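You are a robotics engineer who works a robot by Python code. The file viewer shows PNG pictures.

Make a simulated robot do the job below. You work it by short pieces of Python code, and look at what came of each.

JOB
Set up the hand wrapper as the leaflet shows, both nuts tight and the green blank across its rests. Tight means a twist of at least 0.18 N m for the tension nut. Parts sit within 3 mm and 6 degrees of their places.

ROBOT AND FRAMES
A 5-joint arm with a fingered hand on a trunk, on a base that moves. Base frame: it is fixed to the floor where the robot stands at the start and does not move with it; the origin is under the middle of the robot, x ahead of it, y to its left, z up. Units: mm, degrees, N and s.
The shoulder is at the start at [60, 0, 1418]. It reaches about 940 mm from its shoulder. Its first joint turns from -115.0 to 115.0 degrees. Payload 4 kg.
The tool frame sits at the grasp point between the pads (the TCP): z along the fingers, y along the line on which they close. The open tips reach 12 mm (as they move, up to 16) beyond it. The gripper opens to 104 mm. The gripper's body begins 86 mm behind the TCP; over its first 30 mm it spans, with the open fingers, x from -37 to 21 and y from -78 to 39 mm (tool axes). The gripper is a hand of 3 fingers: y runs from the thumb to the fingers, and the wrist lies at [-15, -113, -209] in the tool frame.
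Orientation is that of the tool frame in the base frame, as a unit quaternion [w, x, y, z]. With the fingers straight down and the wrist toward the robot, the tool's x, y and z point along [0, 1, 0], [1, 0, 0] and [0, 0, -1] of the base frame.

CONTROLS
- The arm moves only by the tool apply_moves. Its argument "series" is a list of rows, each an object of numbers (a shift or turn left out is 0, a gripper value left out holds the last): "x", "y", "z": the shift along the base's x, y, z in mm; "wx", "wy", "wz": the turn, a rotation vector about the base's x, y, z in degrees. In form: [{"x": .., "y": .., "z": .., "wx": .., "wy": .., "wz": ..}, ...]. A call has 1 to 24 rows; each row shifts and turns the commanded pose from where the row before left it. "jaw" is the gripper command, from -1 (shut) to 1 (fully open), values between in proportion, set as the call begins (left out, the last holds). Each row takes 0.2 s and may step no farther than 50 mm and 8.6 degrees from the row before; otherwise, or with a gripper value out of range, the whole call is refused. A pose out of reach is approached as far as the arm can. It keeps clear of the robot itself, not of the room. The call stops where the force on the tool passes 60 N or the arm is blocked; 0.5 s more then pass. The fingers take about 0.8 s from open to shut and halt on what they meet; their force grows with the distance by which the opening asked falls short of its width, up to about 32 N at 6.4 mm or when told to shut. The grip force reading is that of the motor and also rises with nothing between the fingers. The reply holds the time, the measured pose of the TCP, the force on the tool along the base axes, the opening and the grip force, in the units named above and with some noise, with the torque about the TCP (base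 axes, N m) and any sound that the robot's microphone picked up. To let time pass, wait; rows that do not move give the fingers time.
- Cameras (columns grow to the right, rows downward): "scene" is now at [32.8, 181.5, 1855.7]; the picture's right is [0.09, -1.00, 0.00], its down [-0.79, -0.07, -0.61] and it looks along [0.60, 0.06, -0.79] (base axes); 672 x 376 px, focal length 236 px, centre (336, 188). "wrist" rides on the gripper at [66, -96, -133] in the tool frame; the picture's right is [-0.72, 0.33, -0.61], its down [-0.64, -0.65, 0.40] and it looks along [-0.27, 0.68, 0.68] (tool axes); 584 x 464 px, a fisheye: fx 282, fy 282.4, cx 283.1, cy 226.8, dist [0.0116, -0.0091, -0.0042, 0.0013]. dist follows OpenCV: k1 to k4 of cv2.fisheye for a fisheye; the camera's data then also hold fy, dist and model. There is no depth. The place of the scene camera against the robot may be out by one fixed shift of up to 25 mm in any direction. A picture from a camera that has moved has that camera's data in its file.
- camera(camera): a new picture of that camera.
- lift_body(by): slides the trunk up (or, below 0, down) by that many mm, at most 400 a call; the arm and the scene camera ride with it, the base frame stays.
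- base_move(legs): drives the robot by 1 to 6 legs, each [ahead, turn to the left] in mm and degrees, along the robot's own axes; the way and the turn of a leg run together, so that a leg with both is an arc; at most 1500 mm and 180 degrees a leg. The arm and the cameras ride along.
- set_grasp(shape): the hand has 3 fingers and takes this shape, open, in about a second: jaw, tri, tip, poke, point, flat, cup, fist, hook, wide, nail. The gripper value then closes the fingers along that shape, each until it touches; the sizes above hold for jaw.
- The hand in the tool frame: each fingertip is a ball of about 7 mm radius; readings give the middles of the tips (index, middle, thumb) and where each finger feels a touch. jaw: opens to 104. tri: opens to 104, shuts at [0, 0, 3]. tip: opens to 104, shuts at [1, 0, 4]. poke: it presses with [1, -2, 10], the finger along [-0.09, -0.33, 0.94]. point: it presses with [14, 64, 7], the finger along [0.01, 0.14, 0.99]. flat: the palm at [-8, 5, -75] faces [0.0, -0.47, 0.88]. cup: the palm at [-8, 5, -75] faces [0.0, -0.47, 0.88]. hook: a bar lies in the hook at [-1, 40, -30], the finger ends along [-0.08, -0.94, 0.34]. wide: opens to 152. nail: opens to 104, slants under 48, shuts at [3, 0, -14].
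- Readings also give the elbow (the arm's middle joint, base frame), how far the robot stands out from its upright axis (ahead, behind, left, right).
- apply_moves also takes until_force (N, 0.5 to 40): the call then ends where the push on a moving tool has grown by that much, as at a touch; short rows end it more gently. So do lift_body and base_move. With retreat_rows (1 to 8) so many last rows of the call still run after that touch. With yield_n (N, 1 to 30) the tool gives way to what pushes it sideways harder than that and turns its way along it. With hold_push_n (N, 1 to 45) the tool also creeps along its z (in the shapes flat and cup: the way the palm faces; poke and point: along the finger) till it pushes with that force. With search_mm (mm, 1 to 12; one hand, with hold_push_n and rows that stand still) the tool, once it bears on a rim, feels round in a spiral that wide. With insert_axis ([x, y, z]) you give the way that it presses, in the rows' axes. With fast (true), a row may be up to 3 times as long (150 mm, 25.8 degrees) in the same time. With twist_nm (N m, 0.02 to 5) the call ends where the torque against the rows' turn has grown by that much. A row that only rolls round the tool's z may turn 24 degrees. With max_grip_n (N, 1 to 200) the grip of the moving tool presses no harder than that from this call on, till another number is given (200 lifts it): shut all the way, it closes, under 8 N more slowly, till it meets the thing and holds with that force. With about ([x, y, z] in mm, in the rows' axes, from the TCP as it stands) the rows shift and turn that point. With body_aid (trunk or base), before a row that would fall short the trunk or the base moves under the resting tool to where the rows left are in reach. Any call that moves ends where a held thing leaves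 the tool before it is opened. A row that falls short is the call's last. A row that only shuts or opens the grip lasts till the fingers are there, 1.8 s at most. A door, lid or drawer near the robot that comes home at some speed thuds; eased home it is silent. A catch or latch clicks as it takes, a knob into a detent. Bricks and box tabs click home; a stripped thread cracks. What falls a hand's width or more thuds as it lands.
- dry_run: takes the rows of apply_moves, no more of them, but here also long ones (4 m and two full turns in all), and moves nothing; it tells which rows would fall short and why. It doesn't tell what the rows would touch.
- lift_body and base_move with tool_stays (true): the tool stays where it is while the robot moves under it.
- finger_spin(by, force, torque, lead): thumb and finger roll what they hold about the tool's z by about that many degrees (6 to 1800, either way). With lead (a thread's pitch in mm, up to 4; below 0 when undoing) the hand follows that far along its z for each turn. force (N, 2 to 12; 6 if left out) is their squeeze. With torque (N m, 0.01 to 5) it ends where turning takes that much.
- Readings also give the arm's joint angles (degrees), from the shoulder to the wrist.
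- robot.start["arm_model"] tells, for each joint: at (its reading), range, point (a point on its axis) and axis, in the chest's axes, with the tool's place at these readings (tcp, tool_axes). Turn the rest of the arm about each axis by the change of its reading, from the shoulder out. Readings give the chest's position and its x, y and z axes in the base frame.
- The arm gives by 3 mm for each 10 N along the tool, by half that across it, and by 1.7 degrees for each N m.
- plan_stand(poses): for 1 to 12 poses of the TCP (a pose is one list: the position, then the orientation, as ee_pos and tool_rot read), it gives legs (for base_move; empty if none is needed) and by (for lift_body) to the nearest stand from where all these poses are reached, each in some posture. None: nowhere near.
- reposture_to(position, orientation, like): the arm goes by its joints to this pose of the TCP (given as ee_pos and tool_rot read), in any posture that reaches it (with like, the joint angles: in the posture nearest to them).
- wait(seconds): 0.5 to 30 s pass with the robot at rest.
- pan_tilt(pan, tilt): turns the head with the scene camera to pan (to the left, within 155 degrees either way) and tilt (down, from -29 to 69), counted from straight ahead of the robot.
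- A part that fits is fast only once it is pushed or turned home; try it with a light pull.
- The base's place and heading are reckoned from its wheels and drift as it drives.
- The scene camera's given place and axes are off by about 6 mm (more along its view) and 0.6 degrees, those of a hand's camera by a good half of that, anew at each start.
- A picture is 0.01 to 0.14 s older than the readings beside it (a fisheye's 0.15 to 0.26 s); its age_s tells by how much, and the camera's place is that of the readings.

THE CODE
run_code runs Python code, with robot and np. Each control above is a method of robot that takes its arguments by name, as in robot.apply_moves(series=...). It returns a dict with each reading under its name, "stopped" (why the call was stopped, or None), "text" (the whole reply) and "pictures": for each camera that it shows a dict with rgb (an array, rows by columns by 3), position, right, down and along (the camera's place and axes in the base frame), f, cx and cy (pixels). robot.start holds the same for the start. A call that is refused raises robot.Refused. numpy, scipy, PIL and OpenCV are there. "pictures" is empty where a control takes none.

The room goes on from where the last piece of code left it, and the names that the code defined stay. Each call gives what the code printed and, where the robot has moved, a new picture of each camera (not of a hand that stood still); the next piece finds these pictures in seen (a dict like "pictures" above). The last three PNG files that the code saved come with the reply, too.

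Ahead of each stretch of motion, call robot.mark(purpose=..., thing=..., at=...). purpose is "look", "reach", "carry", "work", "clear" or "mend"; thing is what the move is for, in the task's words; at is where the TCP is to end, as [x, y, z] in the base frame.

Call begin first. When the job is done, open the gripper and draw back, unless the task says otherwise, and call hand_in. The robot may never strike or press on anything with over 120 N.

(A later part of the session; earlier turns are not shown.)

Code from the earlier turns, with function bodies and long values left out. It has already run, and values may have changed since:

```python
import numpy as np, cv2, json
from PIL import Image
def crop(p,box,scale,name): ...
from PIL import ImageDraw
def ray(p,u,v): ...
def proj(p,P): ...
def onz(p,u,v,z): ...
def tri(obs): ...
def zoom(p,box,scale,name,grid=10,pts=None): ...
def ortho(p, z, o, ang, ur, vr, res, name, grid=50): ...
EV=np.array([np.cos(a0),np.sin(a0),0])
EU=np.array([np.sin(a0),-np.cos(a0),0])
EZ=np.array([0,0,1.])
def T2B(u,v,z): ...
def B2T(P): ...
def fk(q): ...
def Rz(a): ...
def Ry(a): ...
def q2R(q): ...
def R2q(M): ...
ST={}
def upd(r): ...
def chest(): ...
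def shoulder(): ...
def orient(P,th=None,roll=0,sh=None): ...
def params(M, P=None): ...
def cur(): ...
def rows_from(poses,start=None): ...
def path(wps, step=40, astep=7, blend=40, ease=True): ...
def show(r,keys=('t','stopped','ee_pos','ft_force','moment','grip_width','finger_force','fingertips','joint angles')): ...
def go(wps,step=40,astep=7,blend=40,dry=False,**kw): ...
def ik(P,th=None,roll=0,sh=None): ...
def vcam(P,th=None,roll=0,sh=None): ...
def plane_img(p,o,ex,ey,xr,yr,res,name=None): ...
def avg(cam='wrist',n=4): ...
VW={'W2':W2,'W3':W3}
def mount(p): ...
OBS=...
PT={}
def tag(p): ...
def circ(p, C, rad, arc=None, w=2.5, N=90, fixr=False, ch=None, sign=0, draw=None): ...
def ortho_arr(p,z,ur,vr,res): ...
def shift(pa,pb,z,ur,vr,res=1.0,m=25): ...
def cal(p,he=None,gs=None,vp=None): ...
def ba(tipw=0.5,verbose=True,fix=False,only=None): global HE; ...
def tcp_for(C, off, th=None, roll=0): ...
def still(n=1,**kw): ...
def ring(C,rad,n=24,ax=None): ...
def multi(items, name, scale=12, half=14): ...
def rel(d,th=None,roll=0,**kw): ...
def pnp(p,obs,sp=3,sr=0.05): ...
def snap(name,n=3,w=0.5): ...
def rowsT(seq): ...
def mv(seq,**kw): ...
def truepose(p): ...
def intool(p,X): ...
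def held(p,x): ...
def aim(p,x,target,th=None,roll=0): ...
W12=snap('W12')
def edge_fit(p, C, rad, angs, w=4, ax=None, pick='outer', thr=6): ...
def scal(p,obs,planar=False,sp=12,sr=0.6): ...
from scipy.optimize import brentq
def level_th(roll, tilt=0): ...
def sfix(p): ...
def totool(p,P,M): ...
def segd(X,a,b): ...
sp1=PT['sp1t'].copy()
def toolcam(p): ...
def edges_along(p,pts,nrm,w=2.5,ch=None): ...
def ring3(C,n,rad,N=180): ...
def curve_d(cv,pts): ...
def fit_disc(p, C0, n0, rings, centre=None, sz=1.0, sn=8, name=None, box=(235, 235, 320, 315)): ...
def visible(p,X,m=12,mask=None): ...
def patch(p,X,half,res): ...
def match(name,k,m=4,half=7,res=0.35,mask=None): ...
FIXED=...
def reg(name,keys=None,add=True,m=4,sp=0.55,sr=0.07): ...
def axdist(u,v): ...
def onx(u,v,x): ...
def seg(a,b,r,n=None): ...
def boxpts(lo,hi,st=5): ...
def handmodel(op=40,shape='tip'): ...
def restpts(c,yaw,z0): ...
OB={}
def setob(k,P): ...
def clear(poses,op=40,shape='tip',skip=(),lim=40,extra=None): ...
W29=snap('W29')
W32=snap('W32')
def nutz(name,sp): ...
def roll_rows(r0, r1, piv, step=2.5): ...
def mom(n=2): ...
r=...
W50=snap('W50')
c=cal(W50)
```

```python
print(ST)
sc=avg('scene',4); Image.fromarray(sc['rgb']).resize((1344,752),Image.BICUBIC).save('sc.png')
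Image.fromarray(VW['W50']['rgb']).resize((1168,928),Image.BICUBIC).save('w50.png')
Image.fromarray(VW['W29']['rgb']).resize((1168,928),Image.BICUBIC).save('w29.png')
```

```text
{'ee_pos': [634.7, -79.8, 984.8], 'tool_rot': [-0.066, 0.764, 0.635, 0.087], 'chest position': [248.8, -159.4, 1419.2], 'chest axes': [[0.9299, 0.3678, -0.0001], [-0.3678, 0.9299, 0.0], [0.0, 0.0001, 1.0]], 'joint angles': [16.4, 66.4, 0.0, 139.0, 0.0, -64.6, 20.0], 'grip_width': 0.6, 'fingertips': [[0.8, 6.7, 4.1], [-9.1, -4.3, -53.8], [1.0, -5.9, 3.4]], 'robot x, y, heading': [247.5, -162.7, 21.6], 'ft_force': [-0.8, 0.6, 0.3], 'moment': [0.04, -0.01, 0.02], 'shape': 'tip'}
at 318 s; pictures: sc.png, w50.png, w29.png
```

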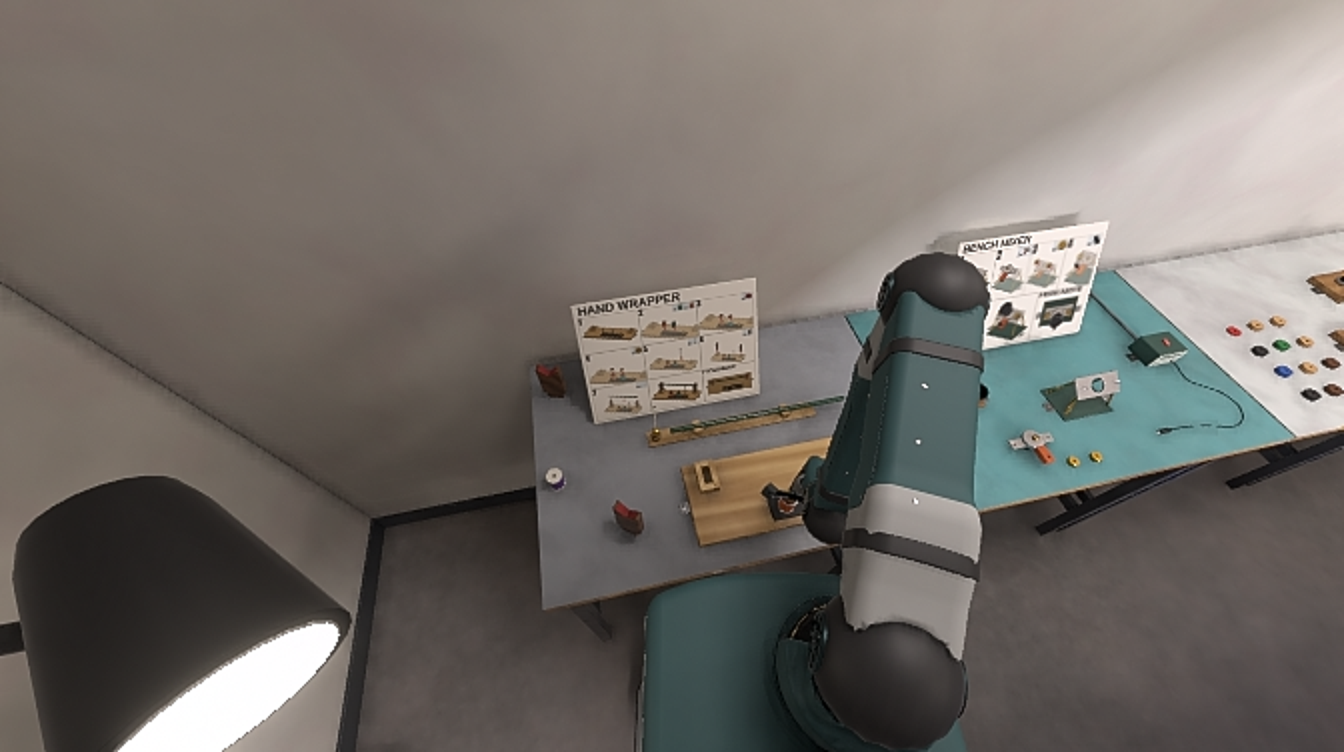

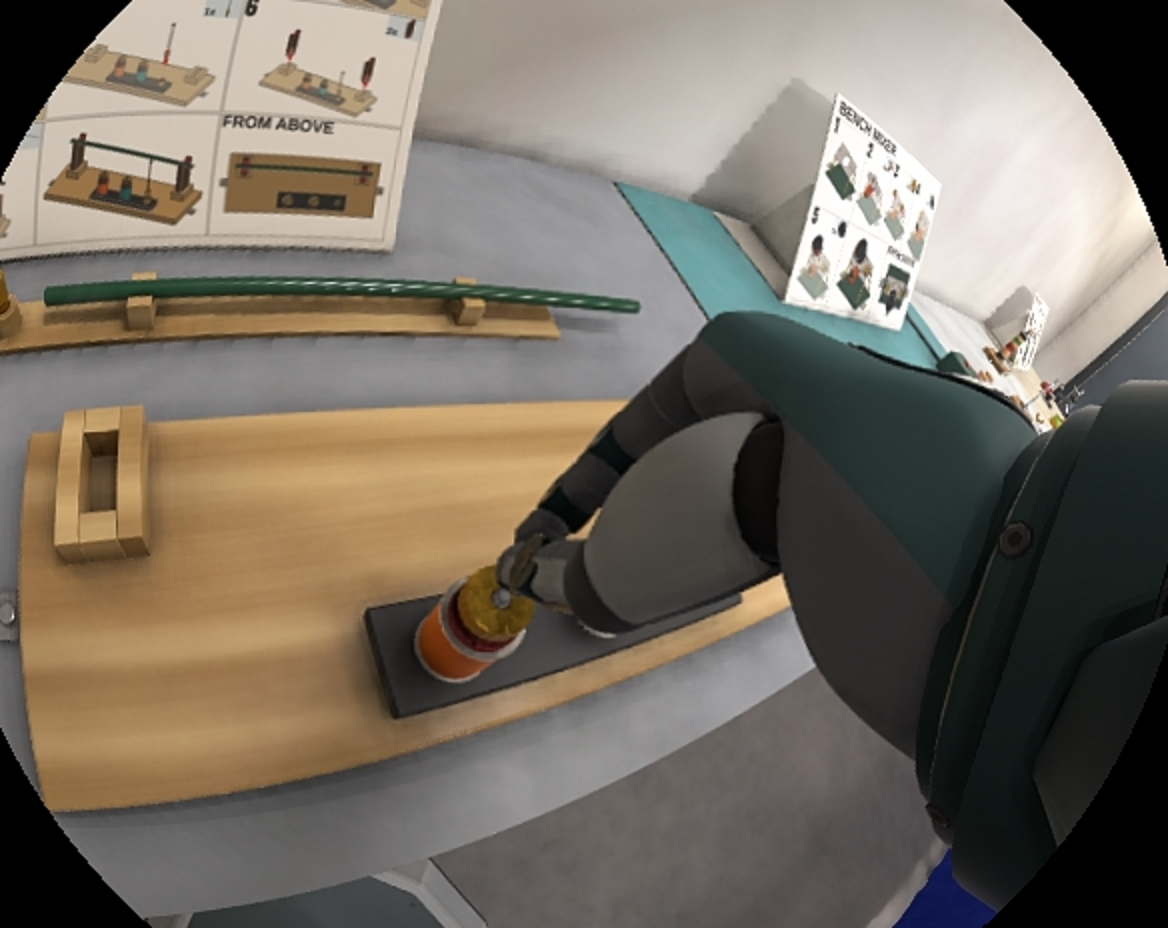

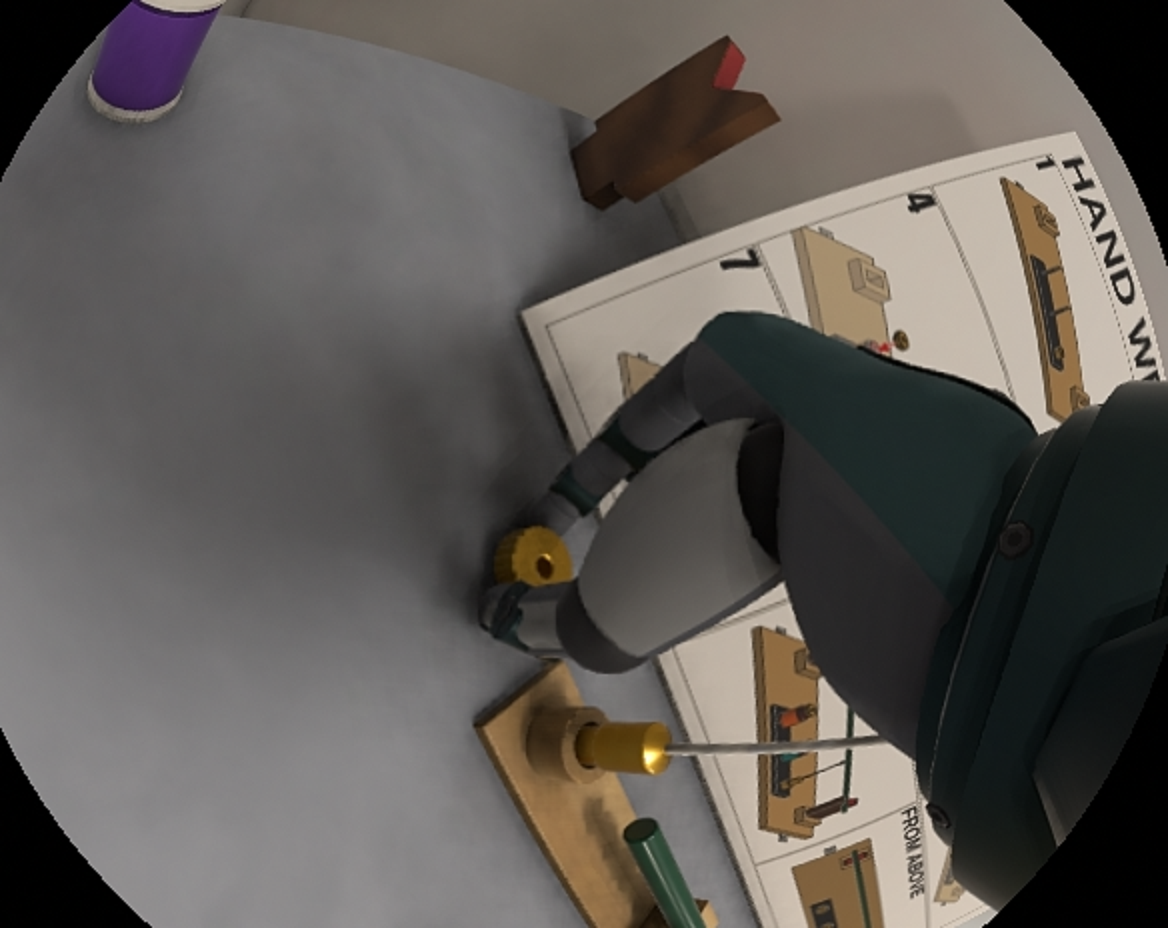

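```python
G0=np.array([186,706.5])
tiles=[]
for v in VW:
    p=cal(VW[v]); 
    a=proj(p,T2B(*G0,890)); b=proj(p,T2B(*G0,1006))
    d=np.linalg.norm(T2B(*G0,890)-p['position'])
    print(v,a.round(0),b.round(0),round(d), 'vp' in VW[v], B2T(p['position']).round(0))
```

```text
W2 [ 24. 118.] [26. 49.] 460 True [ 359.  433. 1217.]
W3 [131. 273.] [166. 220.] 332 True [ 199.  563. 1189.]
W4 [315. 510.] [422. 536.] 324 True [ -52.  636. 1098.]
W5 [355. 500.] [484. 512.] 288 True [ -36.  620. 1052.]
W6 [324. 505.] [464. 530.] 261 True [ -11.  660. 1055.]
W7 [346. 513.] [501. 527.] 247 True [ -10.  659. 1032.]
W8 [-34. 102.] [-39.  22.] 435 True [ 399.  441. 1162.]
W0 [-22.  37.] [ 14. -33.] 551 True [ 130.  178. 1034.]
W9 [-36.  82.] [-35.  -5.] 418 True [ 399.  440. 1132.]
W10 [-37.  31.] [-20. -69.] 381 True [ 398.  439. 1061.]
W11 [-165.  228.] [-254.  122.] 306 True [ 443.  727. 1054.]
W12 [-174.  211.] [-272.   84.] 295 True [ 443.  723. 1035.]
W13 [60. 71.] [ 80. -13.] 401 True [ 326.  423. 1136.]
W14 [72. 24.] [108. -72.] 363 True [ 324.  421. 1066.]
W15 [258. 219.] [317. 158.] 339 True [ 154.  480. 1141.]
W16 [357. 217.] [449. 140.] 278 True [ 108.  488. 1044.]
W17 [390. 190.] [490. 104.] 258 False [108. 485. 997.]
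W18 [ 12. 119.] [ 6. 29.] 390 True [ 332.  429. 1122.]
W19 [52. 49.] [ 76. -45.] 376 True [ 327.  421. 1089.]
W20 [55. 33.] [ 84. -64.] 364 True [ 327.  422. 1067.]
W21 [-216.  300.] [-410.  223.] 329 False [ 469.  806. 1027.]
W22 [-43.  63.] [-37. -28.] 406 True [ 403.  438. 1104.]
W23 [-42.  53.] [-34. -41.] 398 True [ 403.  439. 1090.]
W24 [-41.  52.] [-32. -43.] 398 True [ 401.  437. 1088.]
W25 [-42.  40.] [-29. -58.] 389 True [ 402.  438. 1071.]
W26 [-41.  36.] [-27. -62.] 387 False [ 401.  437. 1067.]
W27 [249. 347.] [354. 346.] 288 False [  94.  544. 1109.]
W28 [269. 371.] [446. 368.] 202 True [  97.  596. 1034.]
W29 [305. 372.] [526. 353.] 170 True [101. 604. 997.]
W30 [35. -7.] [ 74. -91.] 411 True [ 391.  426. 1108.]
W31 [ 25. -63.] [  93. -169.] 332 False [ 413.  499. 1015.]
W32 [-79.  40.] [-66. -81.] 337 False [ 427.  515. 1027.]
W33 [-79.  40.] [-66. -81.] 337 False [ 427.  515. 1027.]
W34 [-39.  71.] [-36. -18.] 412 True [ 402.  440. 1119.]
W35 [-40.  66.] [-35. -25.] 408 True [ 400.  437. 1109.]
W36 [-39.  61.] [-32. -31.] 403 True [ 399.  437. 1101.]
W37 [-40.  55.] [-31. -40.] 399 True [ 400.  437. 1092.]
W38 [-40.  54.] [-31. -41.] 398 True [ 399.  437. 1090.]
W39 [-41.  53.] [-32. -42.] 397 True [ 400.  438. 1088.]
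W40 [-40.  52.] [-31. -43.] 397 True [ 400.  437. 1088.]
W41 [-89. 153.] [-112.   64.] 401 True [ 414.  450. 1098.]
W42 [455. 417.] [532. 402.] 454 False [ -13.  327. 1041.]
W43 [474. 415.] [552. 397.] 447 False [ -13.  326. 1014.]
W44 [475. 414.] [554. 396.] 447 False [ -13.  325. 1011.]
W45 [61. 58.] [ 85. -29.] 393 True [ 327.  418. 1117.]
W46 [65. 54.] [ 90. -34.] 388 True [ 324.  419. 1110.]
W47 [67. 43.] [ 96. -48.] 379 True [ 324.  418. 1095.]
W48 [68. 39.] [ 98. -53.] 376 True [ 324.  418. 1089.]
W49 [67. 39.] [ 97. -53.] 376 True [ 324.  419. 1088.]
W50 [ -1. 149.] [-16.  62.] 395 True [ 336.  431. 1129.]
at 318 s; pictures: none, as the robot has not moved
```

```python
def upright(v,c,xr=(-25,25),zr=(860,1020),res=0.2):
    p=cal(VW[v]); o=T2B(c[0],c[1],0); d=o-p['position']; d[2]=0; d/=np.linalg.norm(d); ex=np.cross(d,EZ)
    im=plane_img(p,o,ex,EZ,xr,zr,res); dr=ImageDraw.Draw(im)
    for z in range(int(np.ceil(zr[0]/10)*10),int(zr[1]),10):
        Y=(zr[1]-z)/res; dr.line([0,Y,8,Y],fill=(255,255,0)); dr.text((10,Y-5),str(z),fill=(255,255,0))
    for x in range(int(np.ceil(xr[0]/5)*5),int(xr[1]),5):
        X=(x-xr[0])/res; dr.line([X,0,X,8 if x else 25],fill=(255,0,255))
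    el=np.degrees(np.arctan2(p['position'][2]-np.mean(zr),np.linalg.norm((o-p['position'])[:2])))
    dr.text((40,14),'%s el%.0f az%.0f'%(v,el,np.degrees(np.arctan2(d@EV,d@EU))),fill=(0,255,0))
    return im
def strip(ims,name):
    W=sum(i.width+4 for i in ims); H=max(i.height for i in ims); o=Image.new('RGB',(W,H)); x=0
    for i in ims: o.paste(i,(x,0)); x+=i.width+4
    o.save(name)
strip([upright(v,G0,res=0.18) for v in ['W3','W15','W16','W17','W28','W29']],'g1.png')
strip([upright(v,G0,xr=(-20,20),zr=(860,925),res=0.08) for v in ['W28','W29','W17']],'g2.png')
```

```text
at 318 s; pictures: g1.png, g2.png
```

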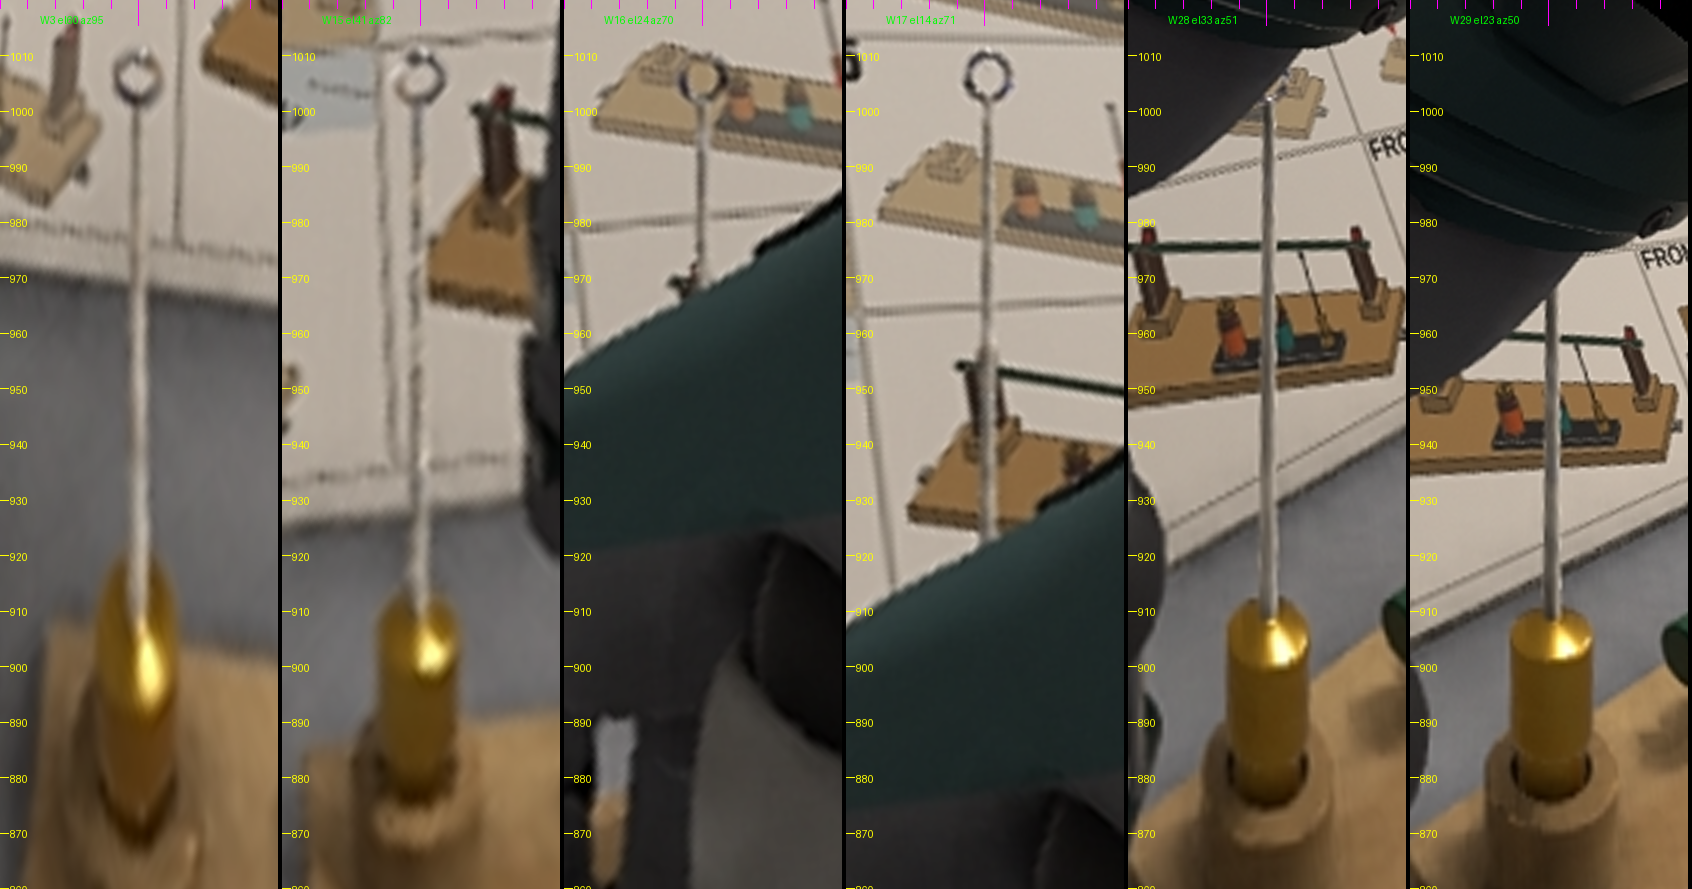

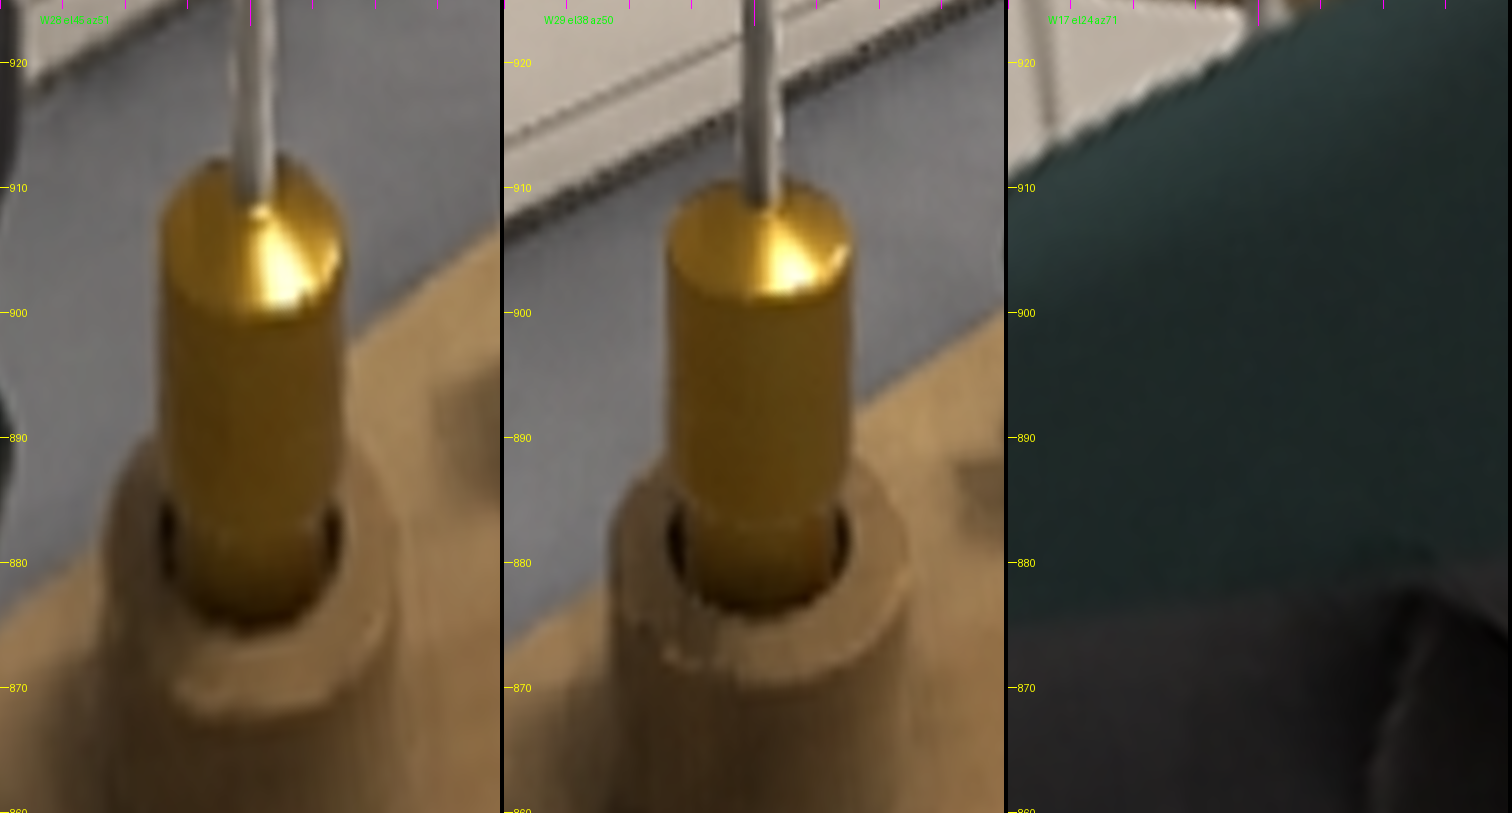

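```python
S0=np.array([584,474])
for v in VW:
    p=cal(VW[v]); a=proj(p,T2B(*S0,909)); d=np.linalg.norm(T2B(*S0,909)-p['position'])
    if 0<a[0]<584 and 0<a[1]<464: print(v,a.round(0),round(d), 'vp' in VW[v], B2T(p['position']).round(0), end=' | ')
strip([upright(v,S0,xr=(-22,22),zr=(870,935),res=0.13) for v in ['W3','W14','W31','W32','W41']],'g1.png')
strip([upright(v,S0,xr=(-22,22),zr=(870,935),res=0.13) for v in ['W10','W22','W20','W48','W40']],'g2.png')
```

```text
W2 [273. 333.] 383 True [ 359.  433. 1217.] | W8 [268. 308.] 315 True [ 399.  441. 1162.] | W0 [197. 130.] 557 True [ 130.  178. 1034.] | W9 [283. 302.] 292 True [ 399.  440. 1132.] | W10 [334. 283.] 243 True [ 398.  439. 1061.] | W13 [335. 326.] 347 True [ 326.  423. 1136.] | W14 [385. 313.] 308 True [ 324.  421. 1066.] | W18 [363. 285.] 332 True [ 332.  429. 1122.] | W19 [371. 304.] 318 True [ 327.  421. 1089.] | W20 [387. 299.] 306 True [ 327.  422. 1067.] | W22 [295. 291.] 269 True [ 403.  438. 1104.] | W23 [307. 288.] 259 True [ 403.  439. 1090.] | W24 [309. 286.] 258 True [ 401.  437. 1088.] | W25 [322. 281.] 246 True [ 402.  438. 1071.] | W26 [326. 279.] 245 False [ 401.  437. 1067.] | W30 [271. 318.] 282 True [ 391.  426. 1108.] | W31 [335. 423.] 203 False [ 413.  499. 1015.] | W32 [369. 391.] 201 False [ 427.  515. 1027.] | W33 [369. 391.] 201 False [ 427.  515. 1027.] | W34 [288. 297.] 280 True [ 402.  440. 1119.] | W35 [294. 292.] 274 True [ 400.  437. 1109.] | W36 [301. 291.] 269 True [ 399.  437. 1101.] | W37 [307. 288.] 262 True [ 400.  437. 1092.] | W38 [308. 288.] 261 True [ 399.  437. 1090.] | W39 [309. 288.] 259 True [ 400.  438. 1088.] | W40 [309. 287.] 259 True [ 400.  437. 1088.] | W41 [309. 281.] 255 True [ 414.  450. 1098.] | W45 [346. 317.] 336 True [ 327.  418. 1117.] | W46 [354.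 317.] 333 True [ 324.  419. 1110.] | W47 [364. 314.] 324 True [ 324.  418. 1095.] | W48 [368. 312.] 320 True [ 324.  418. 1089.] | W49 [369. 312.] 320 True [ 324.  419. 1088.] | W50 [360. 280.] 334 True [ 336.  431. 1129.] |
at 318 s; pictures: g1.png, g2.png
```

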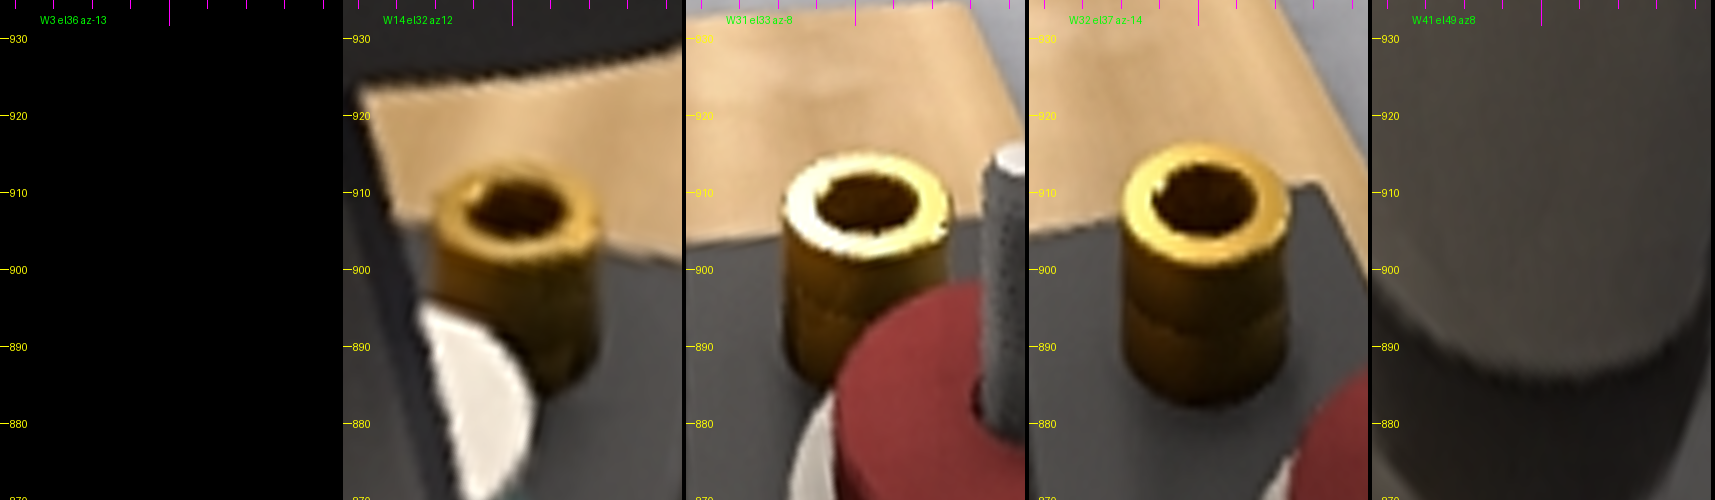

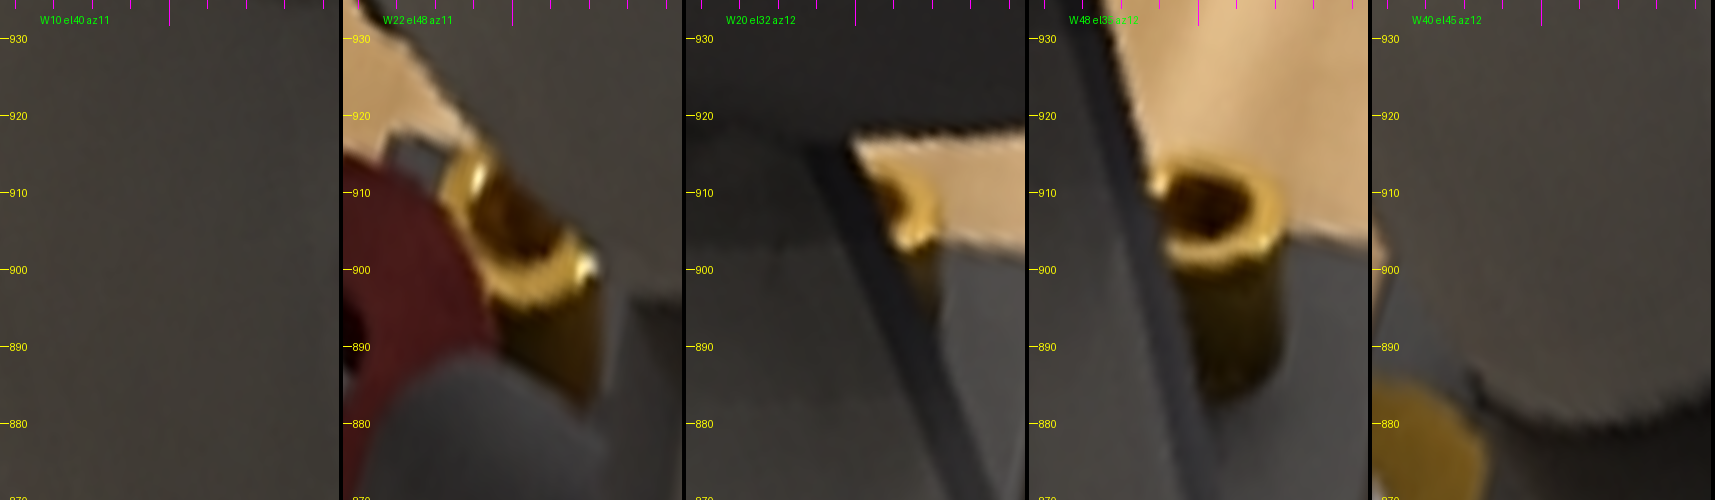

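```python
RC=T2B(186.2,706.3,1006.2)
multi([(VW[v],*proj(cal(VW[v]),RC),v) for v in ['W3','W15','W16','W17']],'m.png',scale=14,half=12)
def yawof(M): y=B2T(M[:,1]); return np.degrees(np.arctan2(y[0],y[1]))   # clockwise from v
def roll_for(P,yaw,sh=None): return brentq(lambda r:yawof(orient(P,level_th(r),r,sh)[0])-yaw,-80,80)
PIN=np.array([0.9,0.4,3.75])
for nm,C in [('pick',RC),('lift',RC+[0,0,60]),('hover',T2B(583.5,473.1,1060)),('home',T2B(583.5,473.1,1030))]:
    r=roll_for(C,0); th=level_th(r); P=tcp_for(C,PIN,th,r); M,_=orient(P,th,r)
    print(nm,round(r,1),round(th,1),ik(P,th,r),'z axis',B2T(M[:,2]).round(2),clear([(P,M)],25,'tip',skip=('guide',),lim=80))
print(B2T(shoulder()), list(OB))
```

```text
pick 10.4 142.5 [ 42.6  60.2 107.8 -25.5  10.4] z axis [-0.11  0.   -0.99] {}
lift 10.4 142.5 [ 42.6  50.7 112.8 -20.9  10.4] z axis [-0.11  0.   -0.99] {}
hover -56.9 125.9 [ -7.4  55.6 138.9 -68.6 -56.9] z axis [ 0.68  0.   -0.73] {}
home -56.9 125.9 [ -7.4  61.7 135.3 -71.1 -56.9] z axis [ 0.68  0.   -0.73] {}
[ 285.40004639  173.73657238 1419.194     ] ['guide', 'guidefoot', 'leaflet', 'near', 'far', 'purple', 'sp1', 'sp2', 'sockL', 'sockR', 'blank', 'wall']
at 318 s; pictures: m.png
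```

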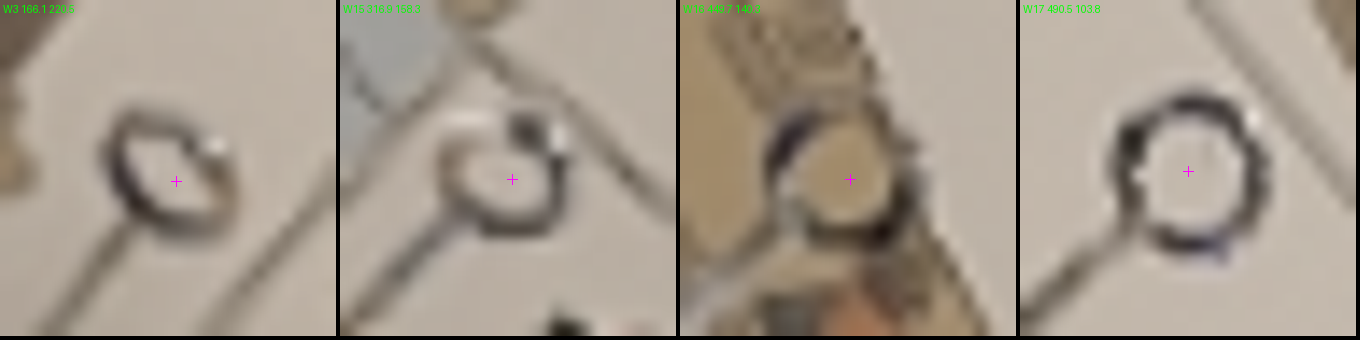

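```python
FIXED=[k for k in FIXED if k not in('red2','nut1')]
rg=10.4; thg=level_th(rg)
PH=tcp_for(RC+[0,0,20],PIN,thg,rg)
wps=[(T2B(385,510,1050),level_th(17),17),(T2B(225,668,1052),thg,rg),(PH,thg,rg)]
ps=path(wps); print(len(ps),clear(ps,26,'tip',lim=40))
robot.mark(purpose='reach',thing='guide rod',at=tcp_for(RC,PIN,thg,rg).round(1).tolist())
r=go(wps,jaw=-0.5)
p=snap('W51'); reg('W51')
zoom(cal(p),(180,200,340,400),6,'z.png',pts=[RC,T2B(186.2,706.3,909)])
```

```text
10 {'sp1': (27, 'thumb', 0), 'guide': (16, 'thumb', 9)}
{'t': 320.1, 'stopped': None, 'ee_pos': [688.2, 242.6, 1025.1], 'ft_force': [0.2, 0.3, 0.4], 'moment': [0.02, -0.02, -0.01], 'grip_width': 27.1, 'finger_force': 0.1, 'fingertips': [[-0.2, 19.8, 4.6], [-9.5, -3.6, -46.8], [-0.5, -20.9, 2.7]], 'joint angles': [-20.8, 57.6, 0.0, 109.6, 0.0, -24.7, 10.0]}
   ["joints allow a turn about the tool's z of: [0.0, 0.0]"]
reg W51 [ 0.08 -0.13  0.01] [-0.03 -0.02  0.05] {'sLoBR': [-3.4, 1.6], 'sLiBL': [0.3, -1.0], 'boardBL': [0.4, 0.3], 'rackFL': [-0.0, -0.1], 'rackFR': [0.2, -0.5], 'leafBL': [-0.1, 0.0]}
at 321 s; pictures: scene, wrist, z.png
```

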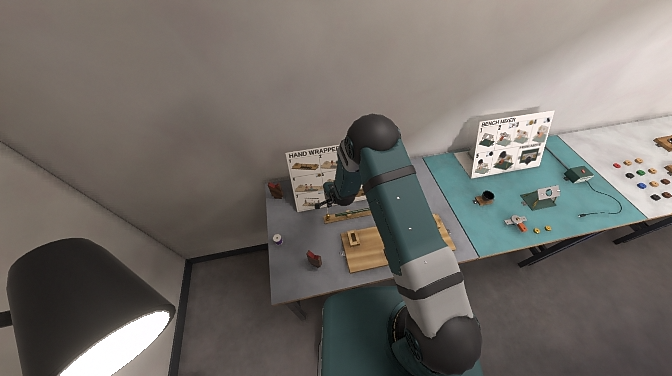

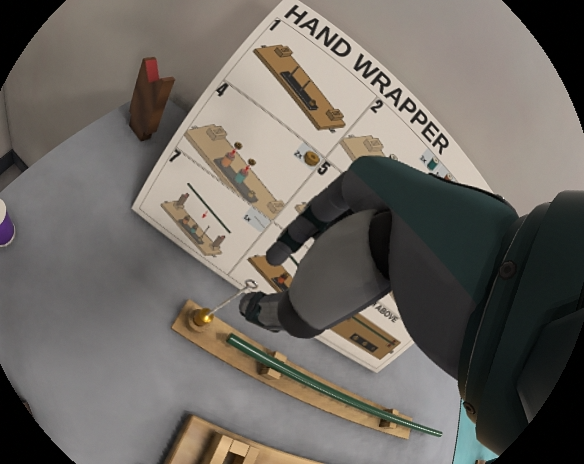

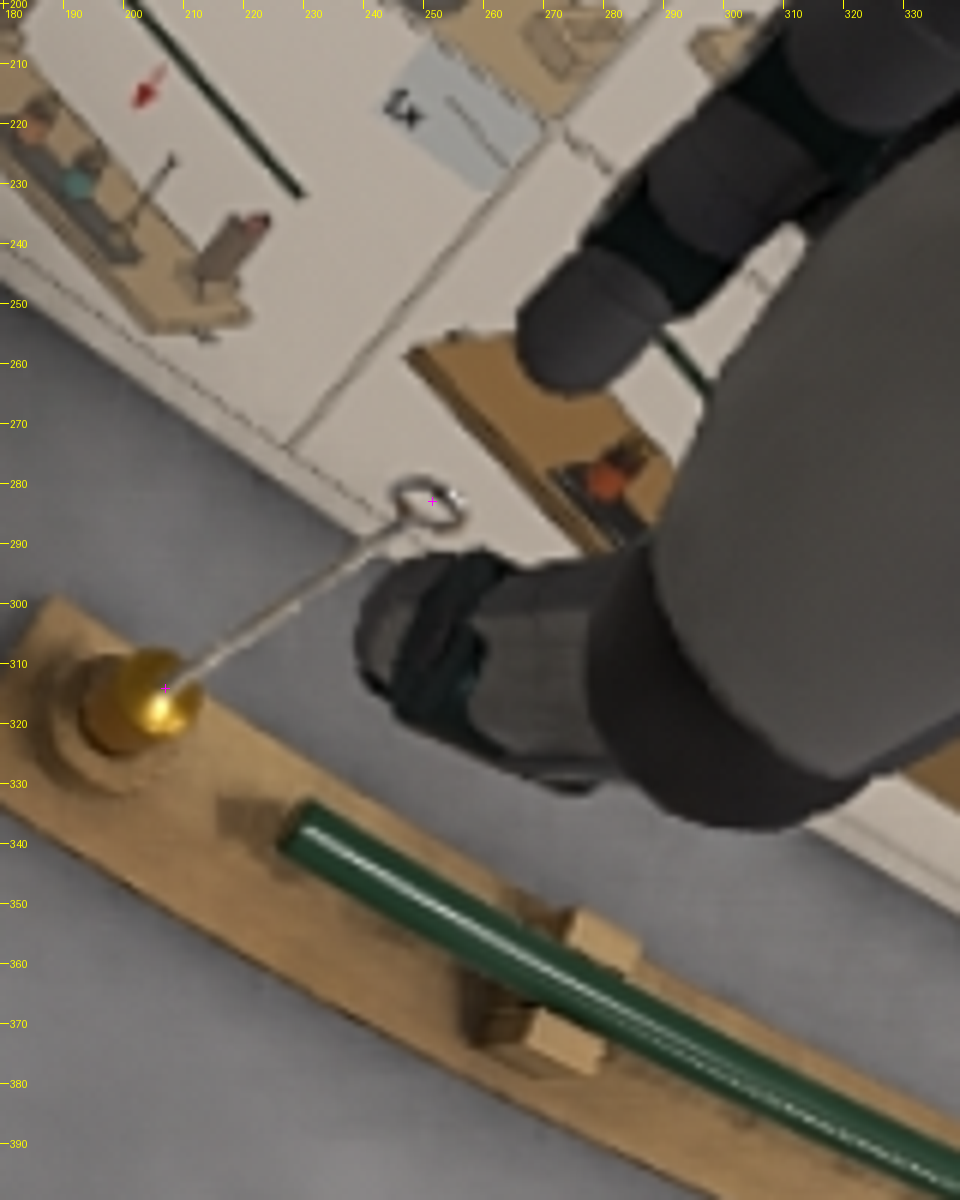

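```python
def tile_px(v,P,tx,ty,scale=14,half=12):
    u,w=proj(cal(VW[v]),P); u0,v0=int(round(u))-half,int(round(w))-half
    return u0+tx/scale-.5, v0+ty/scale-.5
ob={'W3':tile_px('W3',RC,168,173),'W15':tile_px('W15',RC,503-340,173),'W16':tile_px('W16',RC,840-680,172),'W17':tile_px('W17',RC,1191-1020,174),'W51':(180+428/6-.5,200+503/6-.5)}
X,e=tri([(cal(VW[v]),*uv) for v,uv in ob.items()]); print(B2T(X).round(2),e)
X2,e=tri([(cal(VW[v]),*ob[v]) for v in ['W3','W15','W16','W51','W51']]); print(B2T(X2).round(2),e)
p=VW['W51']; print(intool(p,X2).round(2), B2T(aim(p,PIN,X2,thg,rg)).round(2))
# ring yaw from its outline in W51
ims=[]
for yw in (-20,-10,0,10,20):
    ex=np.cos(np.radians(yw))*EU-np.sin(np.radians(yw))*EV
    ims.append(plane_img(cal(p),X2,ex,EZ,(-9,9),(-12,9),0.06))
strip(ims,'g1.png')
```

```text
[ 185.65  705.97 1006.22] [[-0.1, 0.4], [0.2, 0.3], [0.4, 0.1], [-0.5, -0.6], [-0.0, -0.4]]
[ 185.56  705.96 1006.22] [[-0.2, 0.4], [0.1, 0.2], [0.3, 0.1], [-0.1, -0.4], [-0.1, -0.4]]
[ 1.26  0.29 19.89] [-2.080e+00  1.000e-02 -1.601e+01]
at 321 s; pictures: g1.png
```

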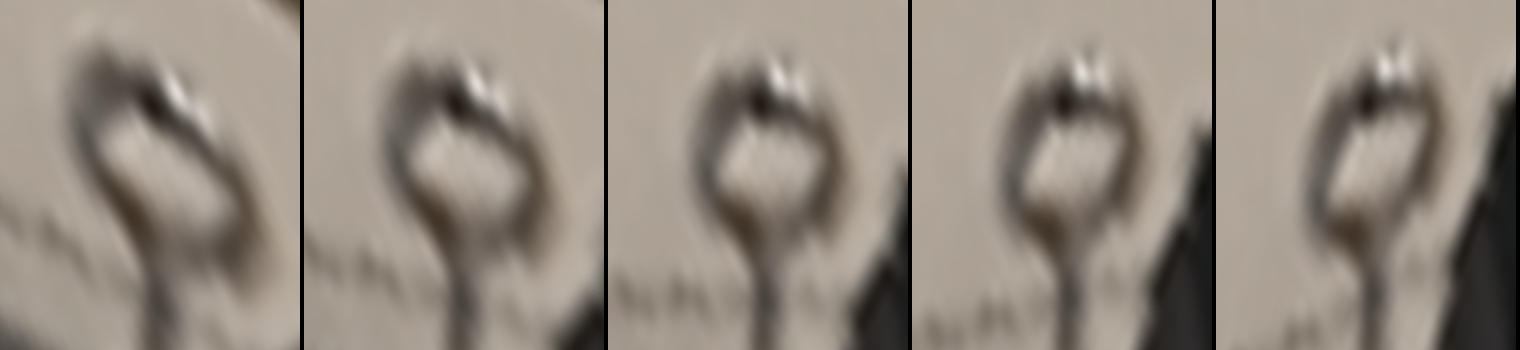

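```python
RC=X2
r=rel(aim(p,PIN,RC,thg,rg)+[0,0,-0.3],thg,rg,until_force=3)
p=snap('W52'); reg('W52',[k for k in FIXED if k!='sLoBR'])
print(intool(p,RC).round(2))
zoom(cal(p),(180,220,320,360),7,'z.png',pts=[RC,held(p,PIN)])
```

```text
{'t': 322.2, 'stopped': None, 'ee_pos': [689.9, 241.9, 1011.8], 'ft_force': [-0.9, -0.4, 0.1], 'moment': [-0.03, 0.0, -0.01], 'grip_width': 27.1, 'finger_force': 0.1, 'fingertips': [[-0.2, 19.8, 4.6], [-9.5, -3.6, -46.8], [-0.5, -20.9, 2.7]], 'joint angles': [-20.8, 59.8, 0.0, 108.1, 0.0, -25.2, 10.2]}
   ["joints allow a turn about the tool's z of: [0.0, 0.0]"]
reg W52 [-0.1   0.07 -0.03] [0.   0.   0.06] {'sLiBL': [-0.1, -0.7], 'boardBL': [0.4, 0.6], 'rackFL': [-0.3, 0.0], 'rackFR': [0.1, -0.1], 'leafBL': [-0.1, -0.1]}
[3.2  0.08 5.56]
at 323 s; pictures: scene, wrist, z.png
```

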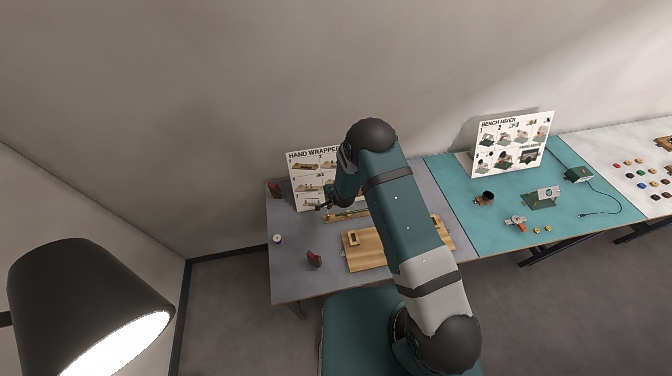

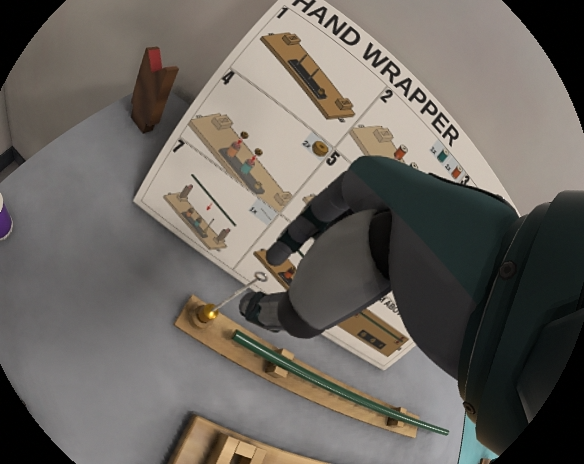

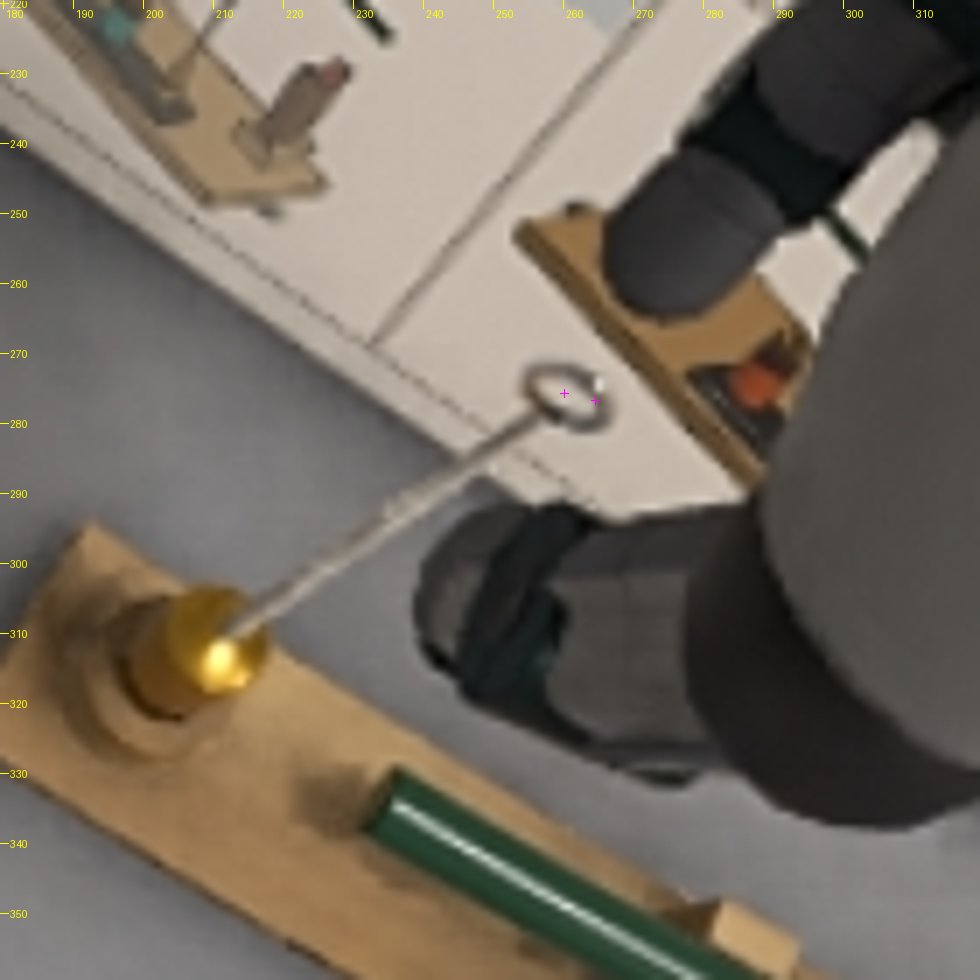

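```python
d=aim(p,PIN,RC,thg,rg); print(B2T(d).round(2))
r=rel(d+[0,0,-0.3],thg,rg)
p=snap('W53'); reg('W53',[k for k in FIXED if k!='sLoBR'])
x=intool(p,RC); print(x.round(2))
if abs(x[0]-PIN[0])<1.3 and abs(x[2]-PIN[2])<1.5:
    r=still(1,jaw=-1,max_grip_n=3)
    p=snap('W54'); show(r)
zoom(cal(p),(180,220,320,360),7,'z.png',pts=[RC,held(p,PIN)])
```

```text
[-2.48 -0.32 -1.56]
{'t': 323.2, 'stopped': None, 'ee_pos': [686.6, 245.9, 1008.4], 'ft_force': [0.8, 0.1, -0.5], 'moment': [-0.04, 0.03, 0.0], 'grip_width': 27.1, 'finger_force': 0.0, 'fingertips': [[-0.2, 19.8, 4.6], [-9.5, -3.6, -46.8], [-0.5, -20.9, 2.7]], 'joint angles': [-21.1, 60.2, 0.0, 107.8, 0.0, -25.2, 10.5]}
   ["joints allow a turn about the tool's z of: [0.0, 0.0]"]
reg W53 [ 0.56 -0.27  0.36] [-0.04 -0.01  0.05] {'boardBL': [0.4, 0.4], 'rackFL': [-0.1, -0.1], 'rackFR': [-0.0, -0.2], 'leafBL': [-0.1, -0.1]}
[0.07 0.49 3.48]
{'t': 325.4, 'stopped': None, 'ee_pos': [686.5, 245.8, 1008.3], 'ft_force': [-0.2, 0.7, -0.2], 'moment': [0.0, -0.01, 0.03], 'grip_width': 1.5, 'finger_force': 2.7, 'fingertips': [[1.6, 3.8, 4.5], [-10.1, -3.5, -49.0], [-0.6, -10.9, 3.0]], 'joint angles': [-21.1, 60.2, 0.0, 107.8, 0.0, -25.3, 10.5]}
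   ['mean force: [0.13, -0.19, -0.05]', 'touch: [[1.2, -2.9, 4.7], -, [1.4, -3.9, 3.3]]', "joints allow a turn about the tool's z of: [0.0, 0.0]"]
{'t': 325.4, 'stopped': None, 'ee_pos': [686.5, 245.8, 1008.3], 'ft_force': [-0.2, 0.7, -0.2], 'moment': [0.0, -0.01, 0.03], 'grip_width': 1.5, 'finger_force': 2.7, 'fingertips': [[1.6, 3.8, 4.5], [-10.1, -3.5, -49.0], [-0.6, -10.9, 3.0]], 'joint angles': [-21.1, 60.2, 0.0, 107.8, 0.0, -25.3, 10.5]}
   ['mean force: [0.13, -0.19, -0.05]', 'touch: [[1.2, -2.9, 4.7], -, [1.4, -3.9, 3.3]]', "joints allow a turn about the tool's z of: [0.0, 0.0]"]
at 326 s; pictures: scene, wrist, z.png
```

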